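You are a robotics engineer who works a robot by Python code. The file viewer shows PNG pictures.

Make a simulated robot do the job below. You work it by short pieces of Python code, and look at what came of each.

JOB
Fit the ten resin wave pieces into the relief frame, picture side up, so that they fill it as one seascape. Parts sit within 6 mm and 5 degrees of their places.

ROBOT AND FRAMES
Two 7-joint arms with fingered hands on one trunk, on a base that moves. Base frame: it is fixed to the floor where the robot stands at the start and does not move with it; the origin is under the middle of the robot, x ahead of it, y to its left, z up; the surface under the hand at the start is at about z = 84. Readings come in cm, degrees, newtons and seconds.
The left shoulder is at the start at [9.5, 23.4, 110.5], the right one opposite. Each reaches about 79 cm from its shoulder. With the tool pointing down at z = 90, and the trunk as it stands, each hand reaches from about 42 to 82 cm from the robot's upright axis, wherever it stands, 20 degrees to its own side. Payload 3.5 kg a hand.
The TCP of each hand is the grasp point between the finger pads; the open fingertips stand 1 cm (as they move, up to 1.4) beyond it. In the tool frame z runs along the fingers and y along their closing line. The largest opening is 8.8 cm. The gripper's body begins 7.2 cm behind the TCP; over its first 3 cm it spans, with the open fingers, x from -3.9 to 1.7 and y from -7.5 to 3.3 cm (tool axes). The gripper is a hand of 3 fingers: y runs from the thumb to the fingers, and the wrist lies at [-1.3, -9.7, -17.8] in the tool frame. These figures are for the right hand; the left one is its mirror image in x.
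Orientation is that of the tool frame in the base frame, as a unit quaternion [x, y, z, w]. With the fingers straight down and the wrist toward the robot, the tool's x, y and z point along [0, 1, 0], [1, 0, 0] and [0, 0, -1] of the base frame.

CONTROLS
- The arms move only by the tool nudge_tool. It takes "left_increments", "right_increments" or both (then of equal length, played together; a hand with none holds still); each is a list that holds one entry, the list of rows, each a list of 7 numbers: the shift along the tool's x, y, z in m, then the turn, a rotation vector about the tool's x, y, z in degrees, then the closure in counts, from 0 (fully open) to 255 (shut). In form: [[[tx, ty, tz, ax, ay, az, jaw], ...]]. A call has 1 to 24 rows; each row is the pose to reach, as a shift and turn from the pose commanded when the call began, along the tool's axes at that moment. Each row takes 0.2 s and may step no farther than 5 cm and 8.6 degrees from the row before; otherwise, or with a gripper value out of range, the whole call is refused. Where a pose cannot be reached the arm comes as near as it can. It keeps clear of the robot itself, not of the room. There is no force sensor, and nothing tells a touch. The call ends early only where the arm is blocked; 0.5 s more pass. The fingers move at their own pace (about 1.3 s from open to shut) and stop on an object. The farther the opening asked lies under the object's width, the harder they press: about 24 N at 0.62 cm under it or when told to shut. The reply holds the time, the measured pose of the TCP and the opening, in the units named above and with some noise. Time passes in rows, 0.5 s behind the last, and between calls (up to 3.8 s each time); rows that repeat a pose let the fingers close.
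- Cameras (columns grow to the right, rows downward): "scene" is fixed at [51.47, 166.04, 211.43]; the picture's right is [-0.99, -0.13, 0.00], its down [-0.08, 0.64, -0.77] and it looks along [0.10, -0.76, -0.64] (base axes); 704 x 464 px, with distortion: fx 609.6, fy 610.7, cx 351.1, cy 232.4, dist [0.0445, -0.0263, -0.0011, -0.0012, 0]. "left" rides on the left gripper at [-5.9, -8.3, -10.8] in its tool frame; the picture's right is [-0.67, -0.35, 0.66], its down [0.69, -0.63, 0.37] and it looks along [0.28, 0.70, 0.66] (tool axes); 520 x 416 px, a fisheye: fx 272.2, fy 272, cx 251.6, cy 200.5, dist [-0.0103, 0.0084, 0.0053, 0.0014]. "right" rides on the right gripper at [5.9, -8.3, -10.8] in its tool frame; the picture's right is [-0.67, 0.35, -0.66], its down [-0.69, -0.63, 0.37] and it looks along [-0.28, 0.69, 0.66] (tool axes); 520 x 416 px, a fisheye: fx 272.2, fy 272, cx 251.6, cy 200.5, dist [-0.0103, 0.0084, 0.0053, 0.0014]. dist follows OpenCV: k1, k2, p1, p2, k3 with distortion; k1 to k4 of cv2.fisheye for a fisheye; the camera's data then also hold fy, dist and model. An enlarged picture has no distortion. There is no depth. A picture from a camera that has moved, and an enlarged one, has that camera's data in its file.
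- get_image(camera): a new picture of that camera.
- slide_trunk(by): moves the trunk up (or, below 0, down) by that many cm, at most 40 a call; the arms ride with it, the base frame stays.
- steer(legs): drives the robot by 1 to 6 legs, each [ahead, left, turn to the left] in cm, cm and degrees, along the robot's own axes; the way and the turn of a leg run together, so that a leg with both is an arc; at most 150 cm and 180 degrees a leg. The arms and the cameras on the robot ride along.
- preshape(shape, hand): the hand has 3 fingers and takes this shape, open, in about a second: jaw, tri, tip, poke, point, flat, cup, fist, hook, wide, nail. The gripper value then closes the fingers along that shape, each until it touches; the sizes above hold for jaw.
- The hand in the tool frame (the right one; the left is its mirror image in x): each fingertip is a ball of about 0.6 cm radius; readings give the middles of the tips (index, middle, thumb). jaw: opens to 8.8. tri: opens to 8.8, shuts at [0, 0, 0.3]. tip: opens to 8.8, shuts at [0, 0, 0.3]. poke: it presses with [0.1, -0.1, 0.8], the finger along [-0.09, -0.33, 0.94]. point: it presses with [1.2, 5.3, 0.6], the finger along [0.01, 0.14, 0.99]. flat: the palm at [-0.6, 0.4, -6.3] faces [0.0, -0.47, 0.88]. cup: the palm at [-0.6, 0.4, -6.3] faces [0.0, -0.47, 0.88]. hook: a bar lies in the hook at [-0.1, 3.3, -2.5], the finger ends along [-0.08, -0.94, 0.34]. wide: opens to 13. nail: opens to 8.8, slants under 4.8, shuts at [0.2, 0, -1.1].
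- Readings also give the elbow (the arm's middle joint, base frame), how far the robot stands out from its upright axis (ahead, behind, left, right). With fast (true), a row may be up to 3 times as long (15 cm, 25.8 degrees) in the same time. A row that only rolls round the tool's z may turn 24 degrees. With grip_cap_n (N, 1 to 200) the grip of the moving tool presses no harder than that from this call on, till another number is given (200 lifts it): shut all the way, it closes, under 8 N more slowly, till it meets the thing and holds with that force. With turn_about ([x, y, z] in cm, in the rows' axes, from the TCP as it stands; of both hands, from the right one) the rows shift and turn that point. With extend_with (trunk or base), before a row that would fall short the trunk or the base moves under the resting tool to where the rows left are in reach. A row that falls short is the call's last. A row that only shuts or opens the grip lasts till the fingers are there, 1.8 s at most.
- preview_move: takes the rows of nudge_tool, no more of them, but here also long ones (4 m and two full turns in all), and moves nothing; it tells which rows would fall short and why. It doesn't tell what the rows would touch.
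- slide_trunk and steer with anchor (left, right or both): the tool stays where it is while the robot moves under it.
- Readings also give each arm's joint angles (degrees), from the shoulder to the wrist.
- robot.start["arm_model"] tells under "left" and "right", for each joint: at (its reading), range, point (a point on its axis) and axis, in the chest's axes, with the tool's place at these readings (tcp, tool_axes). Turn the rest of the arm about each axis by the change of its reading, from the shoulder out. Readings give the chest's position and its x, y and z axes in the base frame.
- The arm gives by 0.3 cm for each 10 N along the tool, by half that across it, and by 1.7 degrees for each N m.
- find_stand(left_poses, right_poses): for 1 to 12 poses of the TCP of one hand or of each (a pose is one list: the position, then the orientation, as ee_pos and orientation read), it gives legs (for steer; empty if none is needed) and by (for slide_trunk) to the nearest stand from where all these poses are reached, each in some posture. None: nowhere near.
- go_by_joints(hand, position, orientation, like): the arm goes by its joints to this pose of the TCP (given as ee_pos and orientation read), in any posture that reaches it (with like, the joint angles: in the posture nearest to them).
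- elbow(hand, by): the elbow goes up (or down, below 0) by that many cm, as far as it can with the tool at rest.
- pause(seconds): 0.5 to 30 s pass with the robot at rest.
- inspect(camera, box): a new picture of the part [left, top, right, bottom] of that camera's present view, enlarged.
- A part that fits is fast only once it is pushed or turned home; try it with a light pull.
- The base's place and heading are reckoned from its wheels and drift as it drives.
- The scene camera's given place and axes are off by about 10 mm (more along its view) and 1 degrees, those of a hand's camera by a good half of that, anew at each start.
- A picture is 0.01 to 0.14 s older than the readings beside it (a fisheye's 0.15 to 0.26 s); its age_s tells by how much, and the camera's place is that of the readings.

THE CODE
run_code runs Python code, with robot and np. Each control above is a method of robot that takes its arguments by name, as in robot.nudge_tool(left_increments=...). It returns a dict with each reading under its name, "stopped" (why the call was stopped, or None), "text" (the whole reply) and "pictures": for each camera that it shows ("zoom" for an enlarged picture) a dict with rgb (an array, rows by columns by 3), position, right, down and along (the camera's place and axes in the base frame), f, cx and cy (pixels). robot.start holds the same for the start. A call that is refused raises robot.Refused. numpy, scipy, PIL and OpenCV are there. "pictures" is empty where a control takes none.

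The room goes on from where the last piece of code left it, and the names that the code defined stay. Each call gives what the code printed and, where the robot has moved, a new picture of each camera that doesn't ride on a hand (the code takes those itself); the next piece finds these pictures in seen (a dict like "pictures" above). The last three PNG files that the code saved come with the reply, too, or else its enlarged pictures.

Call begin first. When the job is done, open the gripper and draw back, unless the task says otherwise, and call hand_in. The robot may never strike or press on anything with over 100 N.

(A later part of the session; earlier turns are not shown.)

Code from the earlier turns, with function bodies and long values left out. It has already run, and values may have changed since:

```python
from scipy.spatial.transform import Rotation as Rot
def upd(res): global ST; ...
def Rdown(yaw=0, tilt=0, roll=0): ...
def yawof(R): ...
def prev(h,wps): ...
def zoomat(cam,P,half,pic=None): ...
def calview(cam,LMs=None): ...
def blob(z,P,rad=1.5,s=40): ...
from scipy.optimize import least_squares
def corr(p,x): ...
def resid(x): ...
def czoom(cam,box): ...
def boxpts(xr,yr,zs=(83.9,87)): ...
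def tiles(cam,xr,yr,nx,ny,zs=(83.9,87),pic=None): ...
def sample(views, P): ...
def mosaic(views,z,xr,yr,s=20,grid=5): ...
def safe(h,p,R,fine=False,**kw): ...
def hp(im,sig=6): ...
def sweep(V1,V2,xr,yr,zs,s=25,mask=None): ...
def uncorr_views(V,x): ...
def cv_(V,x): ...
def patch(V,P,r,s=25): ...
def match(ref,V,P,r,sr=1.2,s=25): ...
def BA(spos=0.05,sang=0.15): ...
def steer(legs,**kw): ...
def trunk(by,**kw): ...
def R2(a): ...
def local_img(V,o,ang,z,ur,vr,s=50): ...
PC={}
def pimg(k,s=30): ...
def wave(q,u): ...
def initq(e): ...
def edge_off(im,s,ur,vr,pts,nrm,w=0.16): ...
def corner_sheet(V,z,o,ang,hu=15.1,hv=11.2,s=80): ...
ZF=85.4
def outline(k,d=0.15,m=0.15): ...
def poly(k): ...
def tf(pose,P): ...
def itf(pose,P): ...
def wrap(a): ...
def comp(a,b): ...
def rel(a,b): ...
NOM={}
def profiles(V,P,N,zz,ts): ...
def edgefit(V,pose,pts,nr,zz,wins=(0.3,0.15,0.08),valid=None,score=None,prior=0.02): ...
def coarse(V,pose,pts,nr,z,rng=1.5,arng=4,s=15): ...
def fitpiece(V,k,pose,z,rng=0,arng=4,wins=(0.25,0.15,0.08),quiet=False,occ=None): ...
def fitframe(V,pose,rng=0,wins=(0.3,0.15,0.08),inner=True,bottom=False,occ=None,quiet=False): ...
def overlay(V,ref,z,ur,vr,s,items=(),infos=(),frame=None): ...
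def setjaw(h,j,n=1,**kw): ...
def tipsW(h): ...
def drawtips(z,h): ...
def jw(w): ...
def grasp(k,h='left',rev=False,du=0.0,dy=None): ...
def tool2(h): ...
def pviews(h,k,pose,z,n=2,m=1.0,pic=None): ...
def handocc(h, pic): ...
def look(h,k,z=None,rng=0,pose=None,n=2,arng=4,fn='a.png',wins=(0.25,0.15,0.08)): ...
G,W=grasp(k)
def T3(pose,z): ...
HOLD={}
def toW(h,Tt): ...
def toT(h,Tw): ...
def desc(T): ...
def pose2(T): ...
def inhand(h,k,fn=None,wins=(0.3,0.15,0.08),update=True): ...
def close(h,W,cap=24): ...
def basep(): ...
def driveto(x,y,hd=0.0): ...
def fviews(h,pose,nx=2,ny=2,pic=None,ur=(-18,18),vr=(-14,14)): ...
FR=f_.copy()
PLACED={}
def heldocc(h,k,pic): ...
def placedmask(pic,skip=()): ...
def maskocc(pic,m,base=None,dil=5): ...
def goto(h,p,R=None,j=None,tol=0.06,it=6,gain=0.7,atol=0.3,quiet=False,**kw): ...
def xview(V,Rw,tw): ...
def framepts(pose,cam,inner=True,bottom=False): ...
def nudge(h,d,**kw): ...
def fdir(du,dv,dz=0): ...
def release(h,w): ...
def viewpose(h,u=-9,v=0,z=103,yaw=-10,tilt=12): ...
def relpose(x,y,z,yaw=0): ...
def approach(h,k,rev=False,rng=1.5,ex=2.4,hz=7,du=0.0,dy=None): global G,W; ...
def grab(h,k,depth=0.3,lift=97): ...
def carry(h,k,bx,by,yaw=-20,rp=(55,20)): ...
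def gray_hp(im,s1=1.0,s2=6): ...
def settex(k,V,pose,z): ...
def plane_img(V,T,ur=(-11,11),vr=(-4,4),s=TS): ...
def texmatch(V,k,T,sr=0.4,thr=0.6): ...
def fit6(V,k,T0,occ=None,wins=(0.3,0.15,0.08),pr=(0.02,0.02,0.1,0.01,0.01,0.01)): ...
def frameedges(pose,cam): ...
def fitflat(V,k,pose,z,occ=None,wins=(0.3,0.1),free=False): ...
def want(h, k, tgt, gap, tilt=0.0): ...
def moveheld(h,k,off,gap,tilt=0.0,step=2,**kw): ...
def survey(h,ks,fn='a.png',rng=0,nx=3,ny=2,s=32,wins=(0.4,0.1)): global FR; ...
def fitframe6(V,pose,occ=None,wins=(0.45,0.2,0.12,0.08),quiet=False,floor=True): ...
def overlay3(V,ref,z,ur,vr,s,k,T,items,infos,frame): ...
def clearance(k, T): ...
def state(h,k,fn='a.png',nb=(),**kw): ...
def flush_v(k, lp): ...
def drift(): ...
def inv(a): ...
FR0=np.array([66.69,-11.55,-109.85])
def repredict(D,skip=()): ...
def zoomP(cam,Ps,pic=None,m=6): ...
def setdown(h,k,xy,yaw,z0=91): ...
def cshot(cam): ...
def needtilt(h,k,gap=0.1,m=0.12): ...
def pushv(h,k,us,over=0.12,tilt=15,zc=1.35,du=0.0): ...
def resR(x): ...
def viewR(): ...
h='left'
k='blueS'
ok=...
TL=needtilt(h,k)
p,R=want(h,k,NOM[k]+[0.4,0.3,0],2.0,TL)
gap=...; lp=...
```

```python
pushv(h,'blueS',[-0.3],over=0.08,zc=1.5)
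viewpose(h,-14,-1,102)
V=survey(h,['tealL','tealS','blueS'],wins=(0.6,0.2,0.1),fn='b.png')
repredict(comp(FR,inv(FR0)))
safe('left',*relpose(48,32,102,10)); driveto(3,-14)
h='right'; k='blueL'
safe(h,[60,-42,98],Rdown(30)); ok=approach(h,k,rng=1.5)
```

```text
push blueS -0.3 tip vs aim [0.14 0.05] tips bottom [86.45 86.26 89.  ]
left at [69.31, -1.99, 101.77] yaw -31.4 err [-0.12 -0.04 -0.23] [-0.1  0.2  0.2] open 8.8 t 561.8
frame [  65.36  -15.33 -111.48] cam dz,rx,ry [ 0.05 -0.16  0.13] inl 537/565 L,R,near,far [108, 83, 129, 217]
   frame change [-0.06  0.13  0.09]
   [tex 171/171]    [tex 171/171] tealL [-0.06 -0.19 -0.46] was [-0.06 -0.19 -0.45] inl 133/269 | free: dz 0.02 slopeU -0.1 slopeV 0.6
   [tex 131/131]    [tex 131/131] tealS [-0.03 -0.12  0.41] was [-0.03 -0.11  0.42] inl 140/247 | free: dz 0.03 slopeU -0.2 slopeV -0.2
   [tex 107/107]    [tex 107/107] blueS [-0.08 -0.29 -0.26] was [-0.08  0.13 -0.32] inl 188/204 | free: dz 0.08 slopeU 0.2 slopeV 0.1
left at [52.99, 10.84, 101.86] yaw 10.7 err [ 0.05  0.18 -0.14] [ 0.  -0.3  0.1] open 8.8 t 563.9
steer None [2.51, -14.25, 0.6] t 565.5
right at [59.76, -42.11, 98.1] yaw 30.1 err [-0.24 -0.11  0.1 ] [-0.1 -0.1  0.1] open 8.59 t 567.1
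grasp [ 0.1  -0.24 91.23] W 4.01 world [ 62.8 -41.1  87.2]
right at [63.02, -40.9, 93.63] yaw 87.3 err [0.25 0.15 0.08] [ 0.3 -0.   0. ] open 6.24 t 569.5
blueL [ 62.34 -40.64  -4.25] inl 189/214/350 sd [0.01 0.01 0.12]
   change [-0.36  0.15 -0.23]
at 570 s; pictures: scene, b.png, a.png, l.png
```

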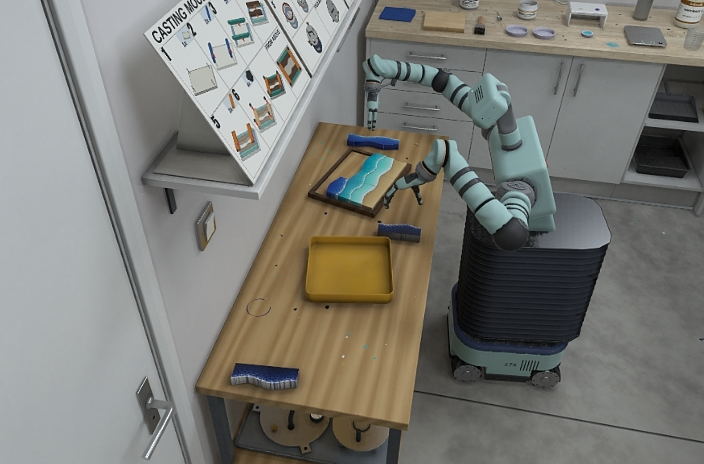

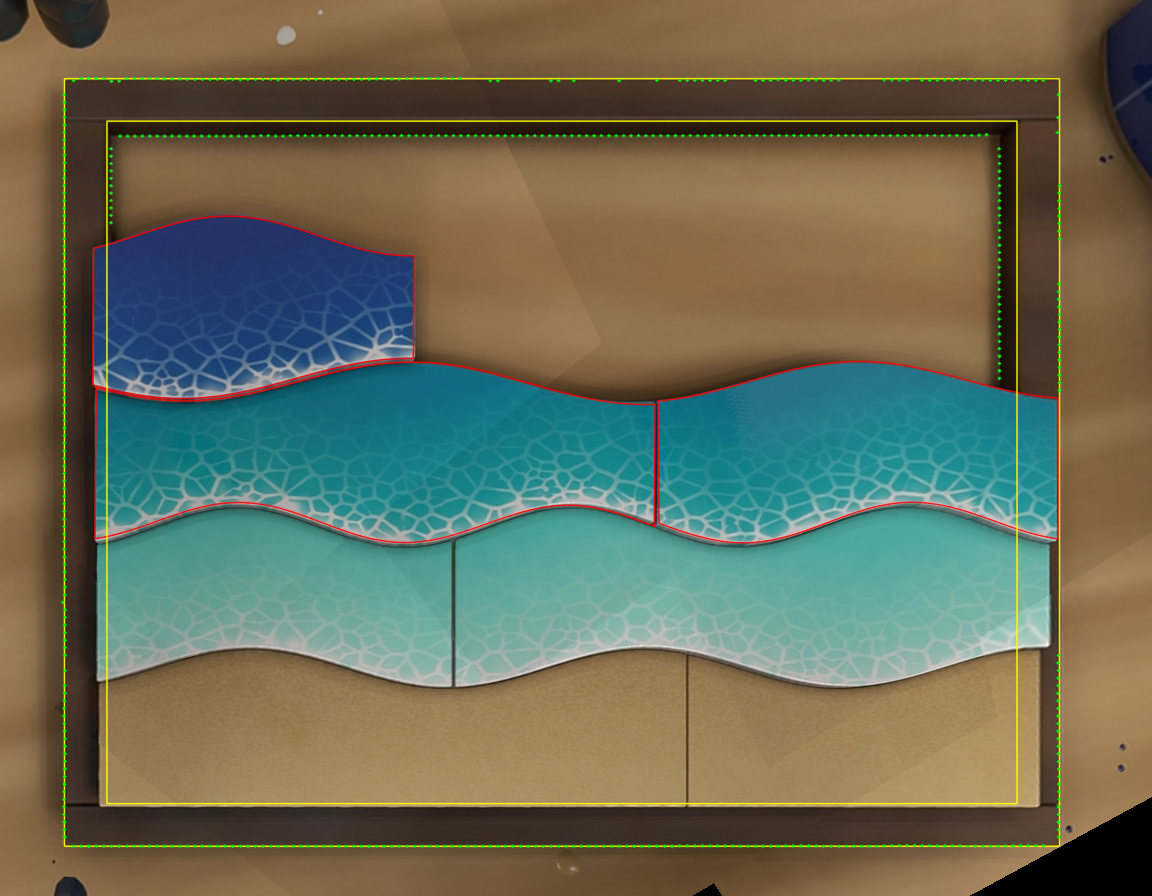

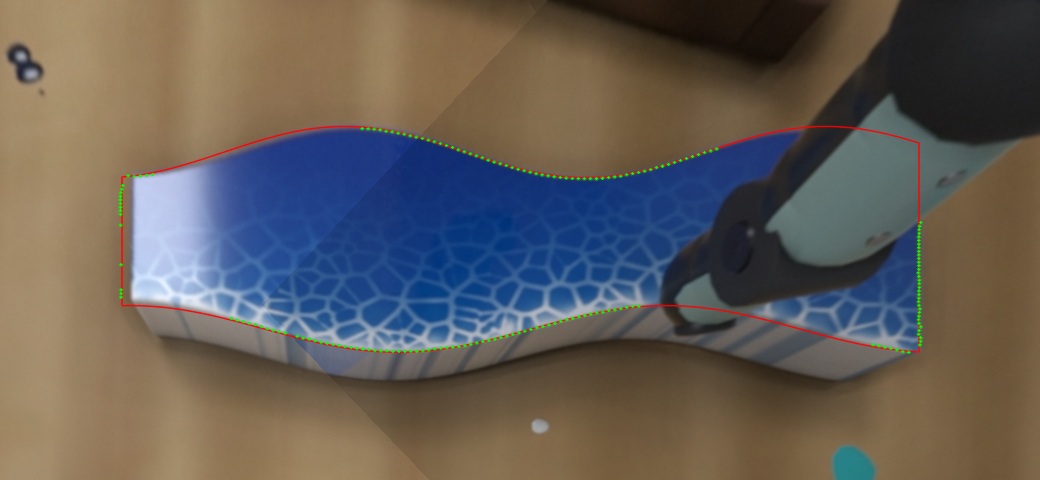

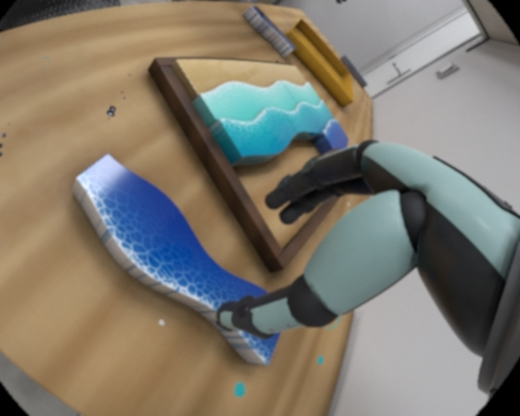

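```python
ok=grab(h,k,depth=0.45); print(ok)
if ok:
    carry(h,k,4,-2,yaw=-15,rp=(58,-24))
    p,R=want(h,k,NOM[k]+[0.3,0.7,0],7.0); safe(h,p,R,step=2.5)
    lp,gap,V=state(h,k,rng=2.0,nb=['tealL','blueS'])
```

```text
right at [62.48, -40.76, 88.22] yaw 86.7 err [0.05 0.12 0.07] [-0.2  0.  -0.3] [0.16, 0.14] open 6.24 t 572.4
blueL [ 62.48 -40.5   -4.03] inl 188/206/350 sd [0.01 0.01 0.1 ]
   change [0.13 0.15 0.22]
right at [62.47, -40.7, 85.98] yaw 87.4 err [-0.1   0.05 -0.12] [-0.  -0.3  0.2] [0.25, 0.12, 0.09, 0.07] open 6.24 t 575.4
closed 3.14 W 4.01 [[0.43, 2.56, 0.33], [-0.82, 2.2, 0.37], [-0.01, -2.41, 0.28]] [62.47, -40.72, 85.99]
blueL [ 62.09 -40.58  -4.48] inl 128/145/350 sd [0.01 0.01 0.13]
   change [-0.39 -0.11 -0.45]
   [tex 144/144] inhand blueL xy [ 62.46 -40.45] z 86.39 ang -4.14  slopeU -0.2 slopeV 0.3 inl 97/167 slip [ 0.36  0.16 -0.16] [0.3 0.2 0.3]
right at [62.61, -40.68, 87.6] yaw 87.4 err [0.14 0.02 0.02] [0. 0. 0.] open 3.13 t 579.2
   [tex 143/143] inhand blueL xy [ 62.59 -40.42] z 87.95 ang -4.36  slopeU -0.1 slopeV 0.4 inl 87/181 slip [ 0.36  0.16 -0.19] [0.4 0.1 0.1]
grip depth [0.72 0.75 0.63] open 3.13
right at [62.61, -40.74, 96.73] yaw 87.4 err [ 0.14 -0.04 -0.27] [ 0.   0.1 -0. ] open 3.13 t 581.1
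True
right at [60.8, -37.72, 97.31] yaw -15.0 err [ 0.03 -0.06  0.31] [ 0.   0.2 -0.6] open 3.1 t 584.9
steer None [4.13, -1.88, 0.5] t 586.6
   [tex 133/133] inhand blueL xy [ 62.54 -25.39] z 97.62 ang -105.86  slopeU -0.2 slopeV -0.7 inl 109/194 slip [-0.03  0.02 -0.01] [-0.8 -0.1  0.7]
right at [67.86, -22.24, 94.77] yaw -20.4 err [-0.12 -0.15  0.09] [-0.1  0.1  0. ] open 3.1 t 588.0
frame [  63.8   -14.27 -111.33] cam dz,rx,ry [ 0.21 -0.01  0.  ] inl 85/85 L,R,near,far [15, 70, 0, 0]
   frame change [-0.42 -1.84  0.15]
   [tex 132/132] inhand blueL xy [ 68.14 -22.26] z 95.33 ang -111.36  slopeU -0.1 slopeV 0.1 inl 96/179 slip [-0.03 -0.    0.21] [ 0.   0.  -0.1]
   [tex 0/0] nb tealL [ 0.02 -0.23  0.03] was [-0.06 -0.19 -0.46] inl 72/118
   [tex 0/0] nb blueS [-0.   -0.33 -0.42] was [-0.08 -0.29 -0.26] inl 58/101
== blueL bottom off nominal [ 0.9   2.46 -0.03] gap 7.26..7.29 u -4.10..15.82 v 4.16..9.81 tips z [93.89 93.8  93.87] depth [0.84 0.93 0.85]
   clear {'tealL': [2.78, 3.05], 'tealS': [2.48, 2.9], 'blueS end': 1.03}
at 589 s; pictures: scene, b.png, a.png, l.png
```

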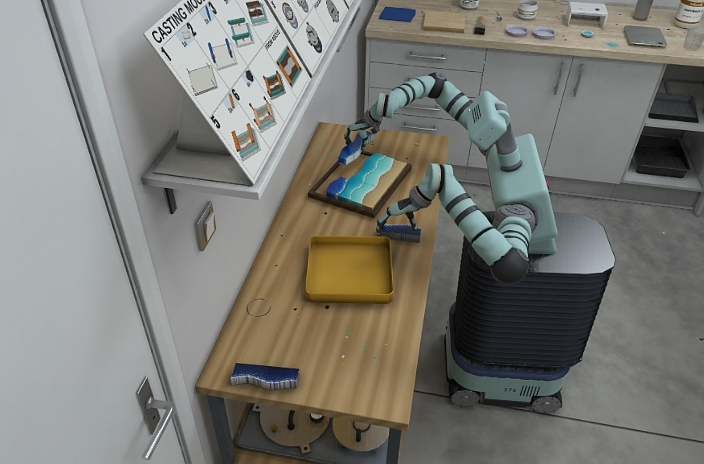

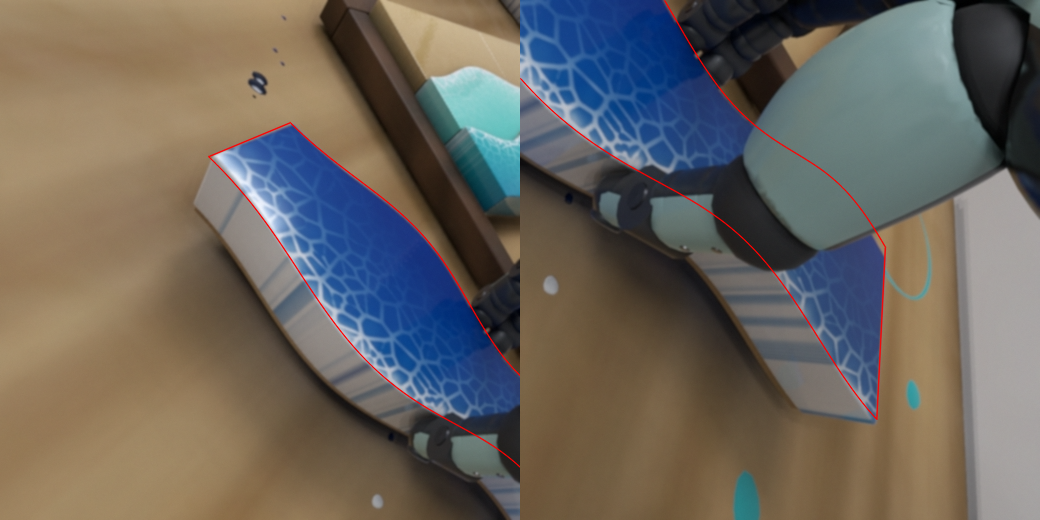

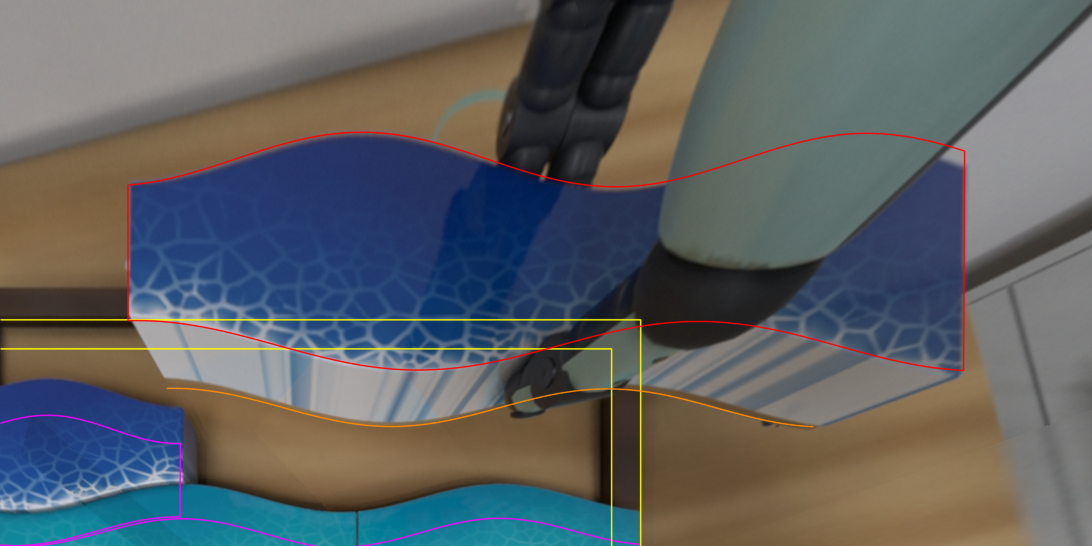

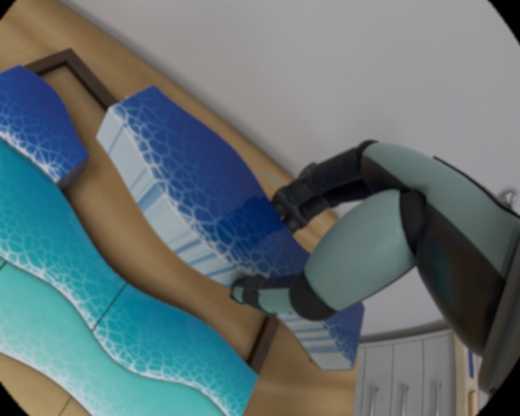

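```python
def regpieces(V,pose,srs=(0.5,0.15),quiet=False):
    pose=np.array(pose,float); tot=np.zeros(3)
    for sr in srs:
        cam=V[0]['position']; Lp=[];D=[];Z=[];K=[]
        for kk,lp_ in PLACED.items():
            z=ZF+PC[kk]['th']+0.03; ps=comp(pose,lp_); A,B=texmatch(V,kk,T3(ps,z),sr,0.7)
            if len(A)<6: continue
            Lp.append(tf(lp_,A)); D.append(np.c_[tf(ps,B),np.full(len(B),z)]-cam); Z.append(np.full(len(B),z)); K+=[kk]*len(A)
        if not Lp: print('no matches'); return pose,V,None
        Lp,D,Z,K=np.vstack(Lp),np.vstack(D),np.concatenate(Z),np.array(K)
        def f(x):
            d_=D@Rot.from_rotvec(np.radians([x[4],x[5],0])).as_matrix().T; c=cam+[0,0,x[3]]
            q=c[:2]+d_[:,:2]*((Z-c[2])/d_[:,2])[:,None]
            return np.r_[(itf(x[:3],q)-Lp).ravel(),np.repeat((x[3:]+tot-[0.1,0,0])*0.08,12)]
        r_=least_squares(f,np.r_[pose,0,0,0],loss='soft_l1',f_scale=0.05)
        r_=least_squares(f,r_.x,loss='cauchy',f_scale=0.04); x=r_.x; pose=x[:3]; tot+=x[3:]
        Rw=Rot.from_rotvec(np.radians([x[4],x[5],0])).as_matrix(); V=xview(V,Rw,cam+[0,0,x[3]]-Rw@cam)
    e=r_.fun[:-36].reshape(-1,2)
    if not quiet: print('reg',pose.round(2),'cam',tot.round(2),{kk:(int((K==kk).sum()),np.median(e[K==kk],0).round(2).tolist()) for kk in PLACED if (K==kk).any()})
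    return pose,V,int((np.abs(e).max(1)<0.08).sum())
def _state(h,k,fn=None,rng=0,nb=(),nx=3,ny=2):
    global FR
    upd(robot.pause(seconds=0.5))
    T=toW(h,HOLD[h]); V=pviews(h,k,pose2(T),T[0][2],2,1.0); pic=V[0]; V=V+fviews(h,FR,nx,ny,pic)[1:]
    ho=handocc(h,pic); hm=heldocc(h,k,pic)
    f_,V,n=regpieces(V,FR,(1.2,0.4,0.15) if rng else (0.5,0.15)); print('   frame change',rel(FR,f_).round(2),'inl',n)
    assert n and n>60; FR=f_
    f2,_,inf=fitframe6(V,FR,maskocc(pic,hm|placedmask(pic),ho,3),wins=(0.3,0.2,0.12,0.08),quiet=True); print('   rim fit vs pieces',rel(FR,f2).round(2),int(inf['ok'].sum()))
    T2,ni,n=fit6(V,k,T,ho,(0.35,0.15,0.08)); d=T[1].T@(T2[0]-T[0]); a=Rot.from_matrix(T[1].T@T2[1]).as_rotvec(degrees=True)
    print('inhand',k,desc(T2),'inl %d/%d'%(ni,n),'slip',d.round(2),a.round(1)); T=T2; HOLD[h]=toT(h,T)
    lp=rel(FR,pose2(T)); P=poly(k); B=np.c_[P,np.full(len(P),-PC[k]['th'])]@T[1].T+T[0]; gap=B[:,2].min()-ZF
    bc=T[0]-T[1][:,2]*PC[k]['th']; lb=rel(FR,np.r_[bc[:2],pose2(T)[2]]); Bl=itf(FR,B[:,:2])
    print('==',k,'bottom off nominal',(lb-NOM[k]).round(2),'gap %.2f..%.2f'%(gap,B[:,2].max()-ZF),'u %.2f..%.2f v %.2f..%.2f'%(Bl[:,0].min(),Bl[:,0].max(),Bl[:,1].min(),Bl[:,1].max()),'tips z',(tipsW(h)[:,2]-0.6).round(2),'depth',(-(T[1].T@(tipsW(h)-T[0]).T)[2]).round(2))
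    return lb,gap,V
FR=comp(FR,np.array([0,1.6,0.]))
lp,gap,V=state(h,k,rng=1)
```

```text
reg [  64.99  -14.96 -111.29] cam [ 0.24 -0.15  0.6 ] {'sandL': (41, [0.05, 0.01]), 'sandS': (70, [0.02, -0.01]), 'turqS': (12, [0.0, 0.01]), 'turqL': (167, [-0.05, 0.01]), 'tealL': (143, [0.01, 0.0]), 'tealS': (114, [0.01, -0.01]), 'blueS': (94, [-0.01, -0.01])}
   frame change [ 0.21 -0.23  0.04] inl 639
   rim fit vs pieces [0.06 0.05 0.3 ] 158
   [tex 131/131] inhand blueL xy [ 68.02 -22.28] z 95.34 ang -111.36  slopeU 0.2 slopeV -0.4 inl 92/185 slip [ 0.05 -0.08 -0.01] [-0.6 -0.3 -0. ]
== blueL bottom off nominal [ 0.77  0.96 -0.07] gap 7.25..7.34 u -4.23..15.70 v 2.66..8.32 tips z [93.91 93.83 93.89] depth [0.81 0.9  0.87]
   clear {'tealL': [1.28, 1.53], 'tealS': [1.03, 1.36], 'blueS end': 0.91}
at 589 s; pictures: scene, a.png, l.png
```

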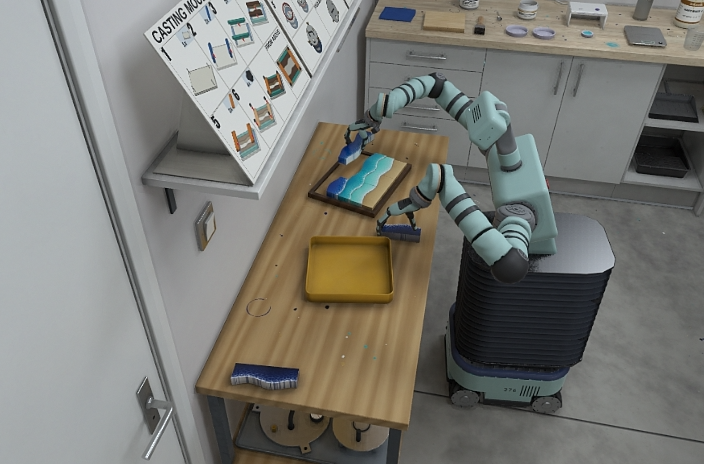

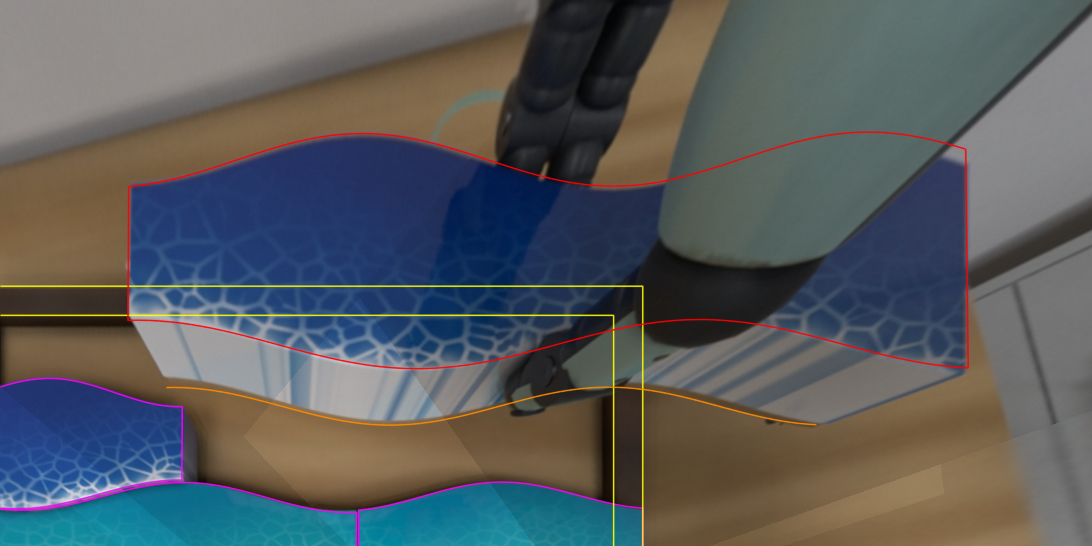

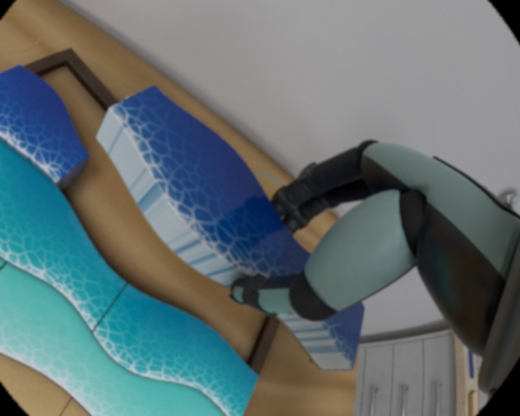

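```python
TL=needtilt(h,k); print('tilt',TL)
p,R=want(h,k,NOM[k]+[0.35,0.3,0],3.2,TL); print(prev(h,[(p,R)]).split('\n')[0])
moveheld(h,k,[0.35,0.3,0],3.2,tilt=TL,it=0)
lp,gap,V=state(h,k,fn=None,nx=2)
moveheld(h,k,[0.25,0.2,0],1.0,tilt=TL,it=0,step=0.6)
lp,gap,V=state(h,k,fn=None,nx=2)
moveheld(h,k,[-0.02,0.1,0],0.85,tilt=TL,it=0,step=0.2,astep=1)
lp,gap,V=state(h,k)
```

```text
tilt 14.0
every row is in reach
right at [67.97, -21.62, 91.44] yaw -19.9 err [0.16 0.19 0.09] [ 0.1 -0.   0.1] [] open 3.1 t 589.9
reg [  65.17  -14.87 -111.43] cam [0.19 0.02 0.7 ] {'sandL': (58, [0.05, 0.0]), 'sandS': (25, [0.03, -0.02]), 'turqS': (43, [-0.0, 0.01]), 'turqL': (173, [-0.05, 0.01]), 'tealL': (161, [0.01, 0.0]), 'tealS': (120, [0.02, -0.0]), 'blueS': (101, [-0.0, -0.01])}
   frame change [-0.15  0.13 -0.13] inl 680
   rim fit vs pieces [-0.02  0.08 -0.02] 232
   [tex 127/127] inhand blueL xy [ 68.24 -21.69] z 91.84 ang -111.47  slopeU -0.1 slopeV -14.1 inl 151/214 slip [-0.02 -0.07 -0.1 ] [ 0.   0.2 -0. ]
== blueL bottom off nominal [ 0.26  0.21 -0.04] gap 3.15..4.55 u -4.74..15.18 v 2.00..7.48 tips z [90.   89.95 91.09] depth [0.71 0.8  0.77]
   clear {'tealL': [0.53, 0.71], 'tealS': [0.47, 0.59], 'blueS end': 0.4}
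right at [68.01, -21.77, 89.26] yaw -20.2 err [ 0.02 -0.13  0.02] [ 0.1  0.  -0. ] [] open 3.09 t 591.4
reg [  65.19  -14.88 -111.4 ] cam [0.14 0.01 0.63] {'sandL': (43, [0.05, 0.01]), 'sandS': (44, [0.02, -0.01]), 'turqS': (6, [-0.0, 0.02]), 'turqL': (139, [-0.06, 0.01]), 'tealL': (146, [0.01, 0.0]), 'tealS': (122, [0.01, -0.01]), 'blueS': (101, [-0.0, -0.01])}
   frame change [0.01 0.02 0.03] inl 600
   rim fit vs pieces [ 0.06 -0.03  0.1 ] 194
   [tex 127/127] inhand blueL xy [ 68.26 -21.8 ] z 89.68 ang -111.47  slopeU -0.1 slopeV -14.0 inl 146/200 slip [-0.01  0.02 -0.03] [ 0.1 -0.   0. ]
== blueL bottom off nominal [ 0.35  0.24 -0.07] gap 1.00..2.39 u -4.65..15.27 v 2.03..7.51 tips z [87.88 87.83 88.97] depth [0.68 0.77 0.74]
   clear {'tealL': [0.57, 0.76], 'tealS': [0.48, 0.61], 'blueS end': 0.49}
right at [67.76, -21.32, 88.98] yaw -20.4 err [-0.24  0.05 -0.14] [-0.6 -0.1 -0.1] [] open 3.04 t 592.8
reg [  65.    -14.79 -111.38] cam [0.13 0.08 0.74] {'sandL': (46, [0.04, 0.01]), 'sandS': (54, [0.02, -0.01]), 'turqS': (10, [-0.0, 0.02]), 'turqL': (142, [-0.06, 0.01]), 'tealL': (146, [0.01, 0.0]), 'tealS': (122, [0.01, -0.01]), 'blueS': (95, [-0.01, -0.01])}
   frame change [-0.01 -0.21  0.02] inl 611
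   rim fit vs pieces [ 0.06 -0.05  0.05] 203
   [tex 119/119] inhand blueL xy [ 68.01 -21.25] z 89.33 ang -112.08  slopeU -0.9 slopeV -14.2 inl 128/190 slip [-0.07 -0.03 -0.05] [-0.5  1.5 -0.3]
== blueL bottom off nominal [-0.1  0.  -0.7] gap 0.53..2.10 u -5.11..14.84 v 1.68..7.32 tips z [87.61 87.66 88.76] depth [0.6  0.57 0.59]
   clear {'tealL': [0.43, 0.54], 'tealS': [0.15, 0.44], 'blueS end': 0.05}
at 593 s; pictures: scene, a.png, l.png
```

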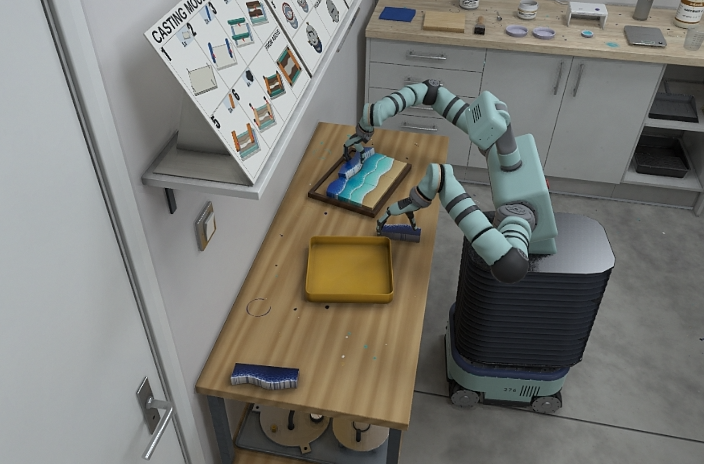

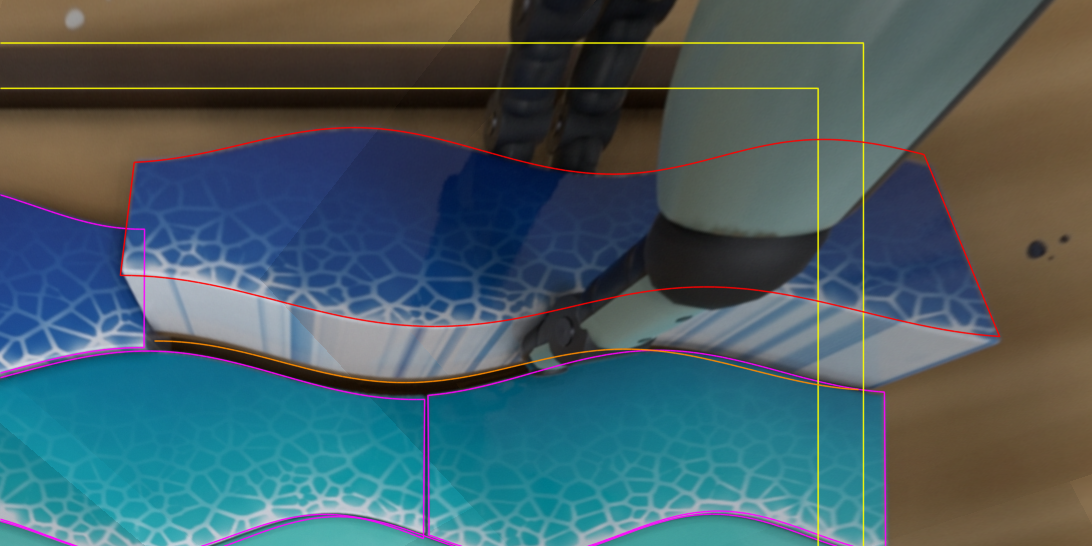

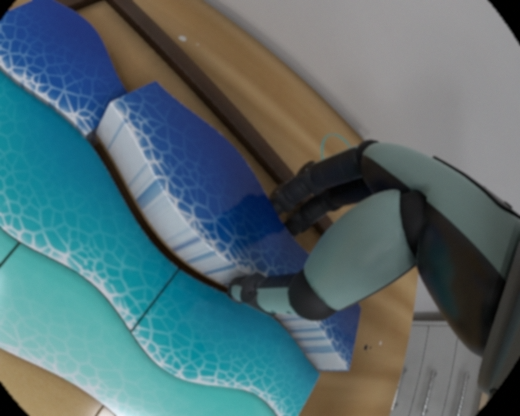

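```python
moveheld(h,k,[-0.04,0.05,-0.1],0.65,tilt=TL,it=0,step=0.2,astep=1)
nudge(h,[0,0,-0.48],step=0.16)
lp,gap,V=state(h,k,nx=2)
```

```text
right at [67.98, -21.36, 88.98] yaw -19.9 err [ 0.19 -0.02  0.02] [ 0.5 -0.1 -0.1] [] open 3.02 t 593.9
right at [68.0, -21.25, 88.39] yaw -19.9 err [ 0.21  0.09 -0.09] [ 0.5  0.  -0.1] open 3.02 t 594.9
reg [  65.13  -14.78 -111.33] cam [0.27 0.07 0.65] {'sandL': (39, [0.04, 0.01]), 'sandS': (38, [0.02, -0.01]), 'turqL': (121, [-0.06, 0.01]), 'tealL': (143, [0.01, 0.0]), 'tealS': (121, [0.01, -0.01]), 'blueS': (94, [-0.01, -0.01])}
   frame change [-0.06  0.12  0.05] inl 547
   rim fit vs pieces [ 0.07 -0.06  0.13] 186
   [tex 121/121] inhand blueL xy [ 68.27 -21.21] z 88.88 ang -109.51  slopeU 0.3 slopeV -14.3 inl 126/193 slip [ 0.   -0.01  0.14] [-0.1 -1.1  1.8]
== blueL bottom off nominal [-0.08  0.11  1.82] gap 0.18..1.64 u -5.12..14.92 v 1.80..7.62 tips z [87.01 87.02 88.16] depth [0.72 0.76 0.78]
   clear {'tealL': [0.1, 0.53], 'tealS': [0.43, 0.72], 'blueS end': 0.02}
at 595 s; pictures: scene, a.png, l.png
```

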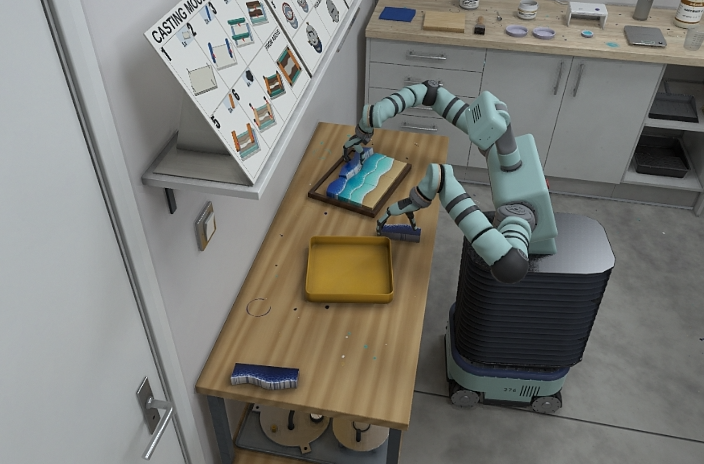

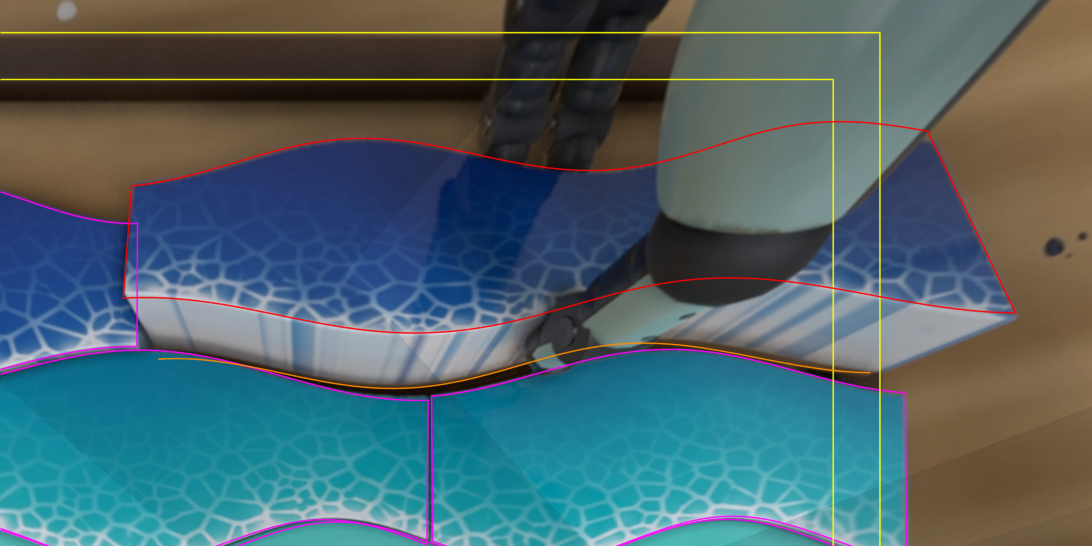

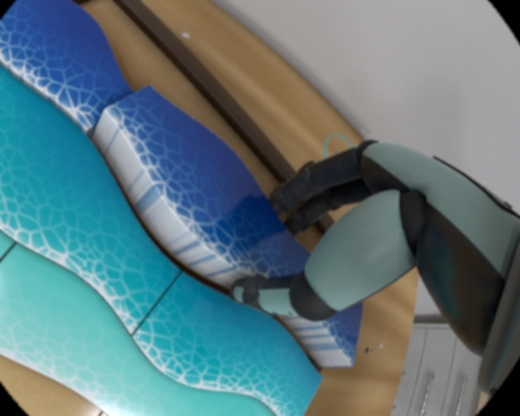

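```python
moveheld(h,k,[-0.06,-0.15,0.9],0.12,tilt=TL,it=0,step=0.15,astep=0.5)
lp,gap,V=state(h,k,nx=2)
```

```text
right at [67.7, -21.25, 88.44] yaw -20.5 err [-0.03 -0.04  0.15] [-0.2  0.1  0.3] [] open 3.02 t 596.4
reg [  65.17  -14.82 -111.27] cam [0.15 0.04 0.52] {'sandL': (42, [0.04, 0.01]), 'sandS': (46, [0.02, -0.01]), 'turqL': (129, [-0.06, 0.01]), 'tealL': (143, [0.01, 0.0]), 'tealS': (122, [0.01, -0.01]), 'blueS': (101, [-0.01, -0.01])}
   frame change [0.02 0.05 0.06] inl 570
   rim fit vs pieces [ 0.08 -0.07  0.07] 177
   [tex 126/126] inhand blueL xy [ 68.03 -21.15] z 88.82 ang -109.75  slopeU -0.3 slopeV -13.9 inl 130/183 slip [-0.08  0.04 -0.1 ] [0.2 0.4 0.5]
== blueL bottom off nominal [-0.1  -0.18  1.52] gap 0.12..1.53 u -5.14..14.90 v 1.53..7.30 tips z [87.07 87.07 88.1 ] depth [0.63 0.66 0.74]
   clear {'tealL': [-0.14, 0.25], 'tealS': [0.16, 0.37], 'blueS end': 0.01}
at 597 s; pictures: scene, a.png, l.png
```

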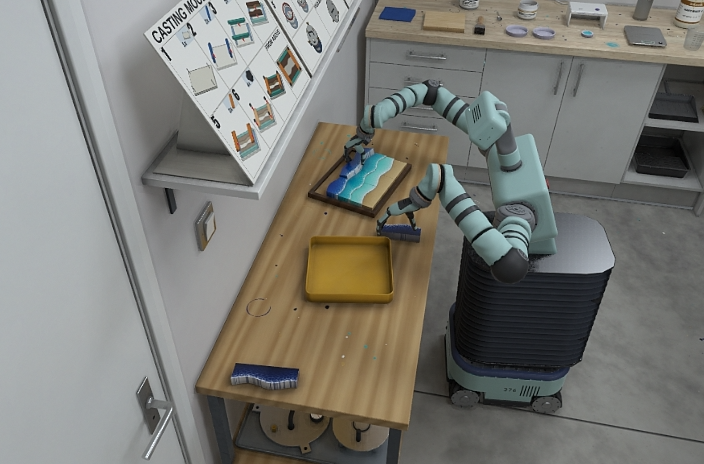

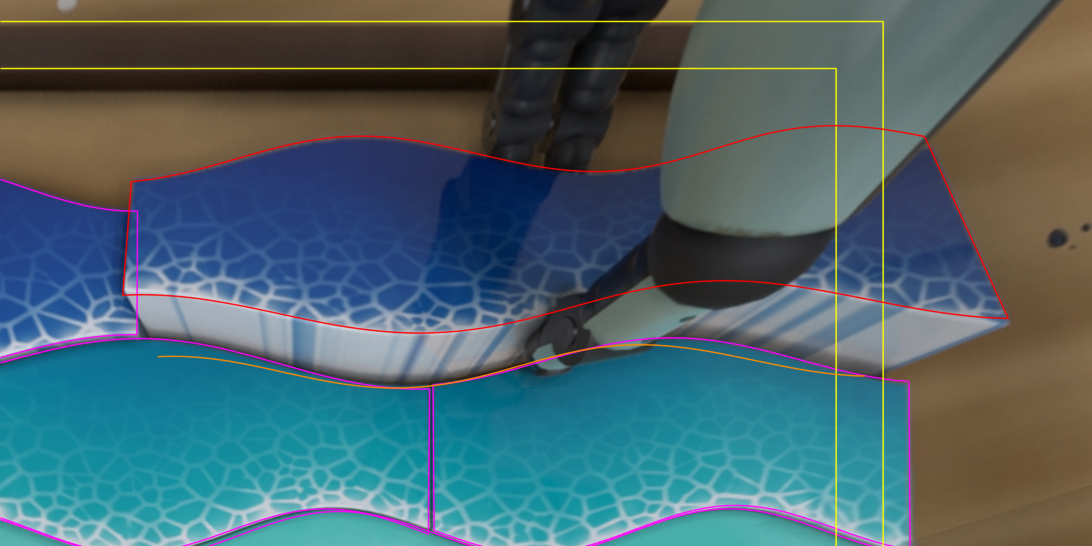

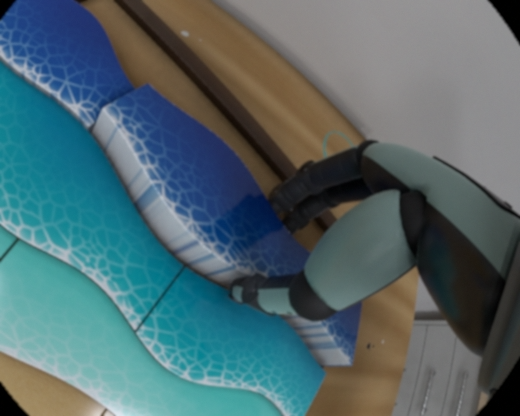

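```python
nudge(h,fdir(0.0,0.1,0.0))
release(h,W+2.1); PLACED[k]=lp+[0,0.2,-0.5]; nudge(h,[0,0,3.5],step=1)
viewR()
V=survey(h,['tealL','tealS','blueS','blueL'],wins=(0.6,0.2,0.1))
```

```text
right at [67.83, -21.36, 88.47] yaw -20.5 err [ 0.   -0.12  0.18] [-0.2  0.1  0.3] open 3.02 t 597.6
released 6.23 [[0.45, 3.7, 0.47], [-0.95, 3.61, 0.32], [-0.03, -3.68, 0.28]]
right at [67.67, -21.37, 91.92] yaw -20.5 err [-0.16 -0.13  0.13] [-0.1  0.1  0.3] open 6.23 t 600.8
right at [58.89, -25.24, 101.62] yaw -6.6 err [-0.06  0.03 -0.38] [ 0.  -0.2 -0.3] open 6.23 t 602.1
frame [  65.23  -14.79 -111.46] cam dz,rx,ry [ 0.13 -0.06  0.03] inl 504/506 L,R,near,far [47, 98, 129, 230]
   frame change [-0.05  0.05 -0.19]
   [tex 169/169]    [tex 168/168] tealL [-0.   -0.19 -0.48] was [-0.06 -0.19 -0.46] inl 123/266 | free: dz 0.03 slopeU -0.0 slopeV 0.3
   [tex 133/133]    [tex 133/133] tealS [ 0.01 -0.09  0.34] was [-0.03 -0.12  0.41] inl 163/245 | free: dz -0.11 slopeU -0.4 slopeV -0.0
   [tex 105/105]    [tex 105/105] blueS [ 0.03 -0.32 -0.18] was [-0.08 -0.29 -0.26] inl 120/187 | free: dz 0.13 slopeU 0.1 slopeV 0.0
   [tex 209/209]    [tex 209/209] blueL [-0.09  0.29  0.92] was [-0.1   0.02  1.02] inl 42/318 | free: dz -0.06 slopeU -0.1 slopeV -0.1
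at 603 s; pictures: scene, a.png, l.png
```

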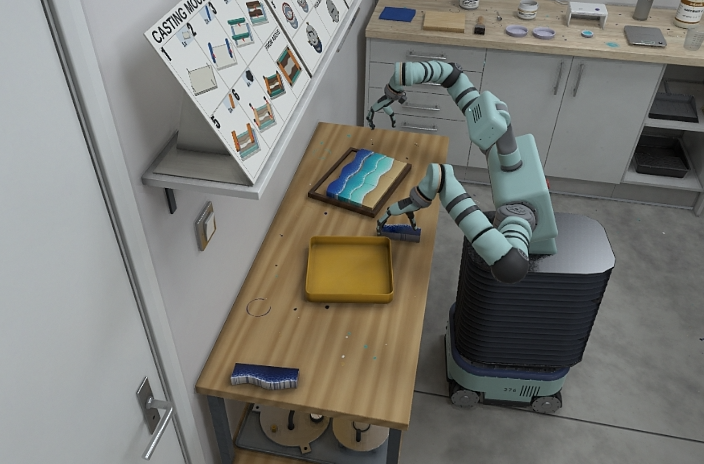

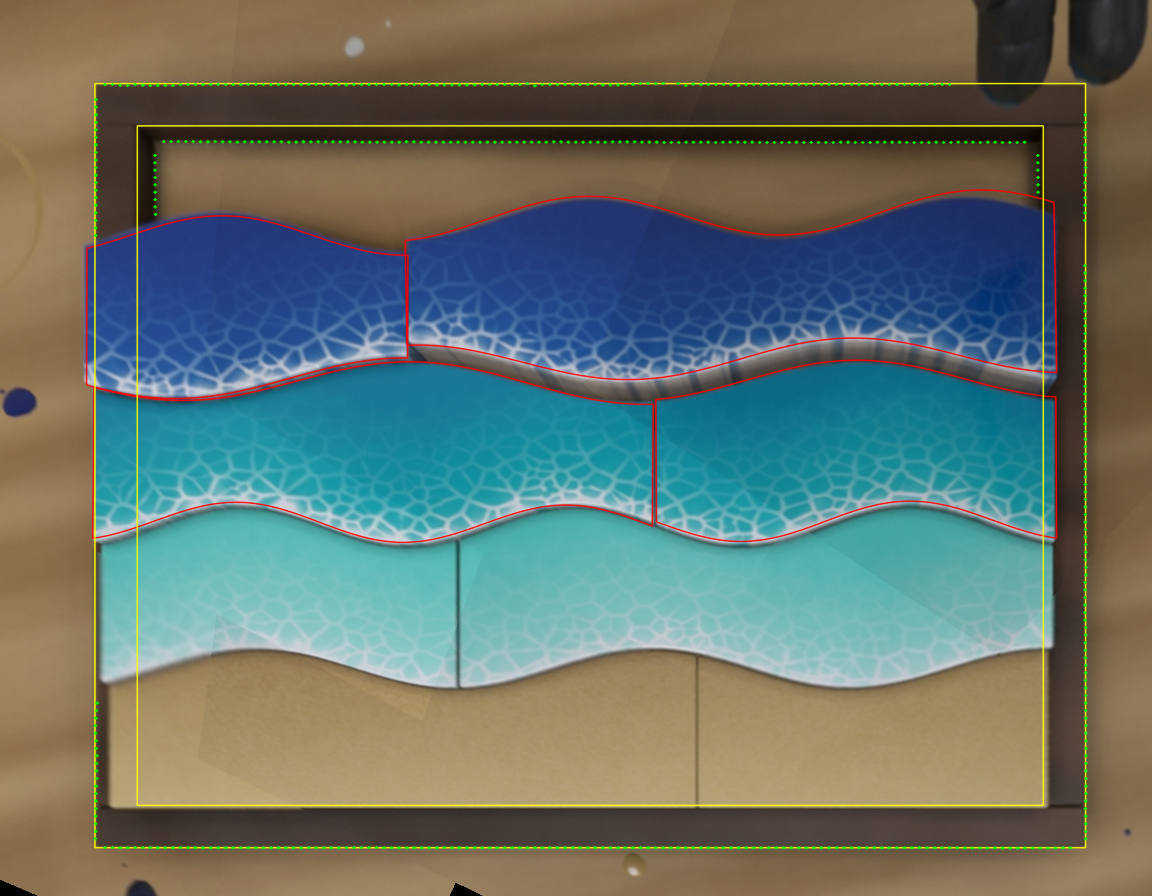

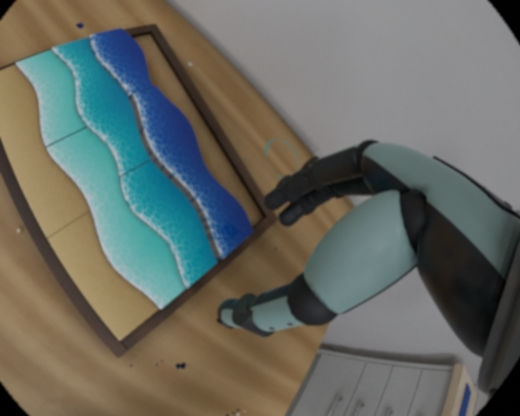

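```python
def refit_edges(V,k,pose,z,which=(0,1),w0=0.35):
    p=PC[k]; s=60; ur=(-11,11); vr=(-4,4); im=local_img(V,pose[:2],pose[2],z,ur,vr,s); us=np.arange(-p['L']+0.2,p['L']-0.2,0.1)
    for i in which:
        q=p['q'][i].copy()
        for w in(w0,0.12):
            pts=np.stack([us,wave(q,us)],-1); vv=pts[:,1]+edge_off(im,s,ur,vr,pts,np.tile([0,1.],(len(us),1)),w)
            r_=least_squares(lambda x:wave(x,us)-vv,q,loss='cauchy',f_scale=0.04); q=r_.x
        print(k,i,p['q'][i].round(3),'->',q.round(3),np.median(np.abs(r_.fun)).round(3)); p['q'][i]=q
Tf,_,_=fitflat(V,'blueL',comp(FR,PLACED['blueL']),ZF+2.65,None,(0.2,0.1),free=True)
refit_edges(V,'blueL',pose2(Tf),Tf[0][2],(1,))
pushv('right','blueL',[1.2],over=0.1,zc=1.6)
viewR(); V=survey(h,['tealL','tealS','blueS','blueL'],wins=(0.7,0.2,0.1))
```

```text
[tex 209/209] blueL 1 [ 2.211  0.642 -4.398 12.041  0.   ] -> [ 2.138  0.611 -4.264 11.543 -0.013] 0.001
push blueL 1.2 tip vs aim [-0.19  0.17] tips bottom [86.87 86.67 89.48]
right at [59.01, -24.82, 102.13] yaw -6.1 err [0.03 0.41 0.13] [ 0.1 -0.1  0.3] open 8.23 t 616.0
frame [  65.14  -14.64 -111.45] cam dz,rx,ry [ 0.17 -0.07  0.15] inl 517/517 L,R,near,far [54, 100, 116, 247]
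   frame change [-0.1  -0.14  0.01]
   [tex 167/167]    [tex 168/168] tealL [ 0.01 -0.2  -0.45] was [-0.   -0.19 -0.48] inl 105/243 | free: dz 0.06 slopeU 0.1 slopeV 0.4
   [tex 132/132]    [tex 132/132] tealS [ 0.01 -0.1   0.35] was [ 0.01 -0.09  0.34] inl 85/164 | free: dz -0.10 slopeU -0.5 slopeV 0.1
   [tex 104/104]    [tex 104/104] blueS [ 0.02 -0.32 -0.21] was [ 0.03 -0.32 -0.18] inl 137/187 | free: dz 0.14 slopeU 0.1 slopeV 0.0
   [tex 208/208]    [tex 208/208] blueL [-0.09 -0.18  0.72] was [-0.09  0.29  0.92] inl 179/333 | free: dz -0.06 slopeU -0.1 slopeV 0.2
at 616 s; pictures: scene, a.png, l.png
```

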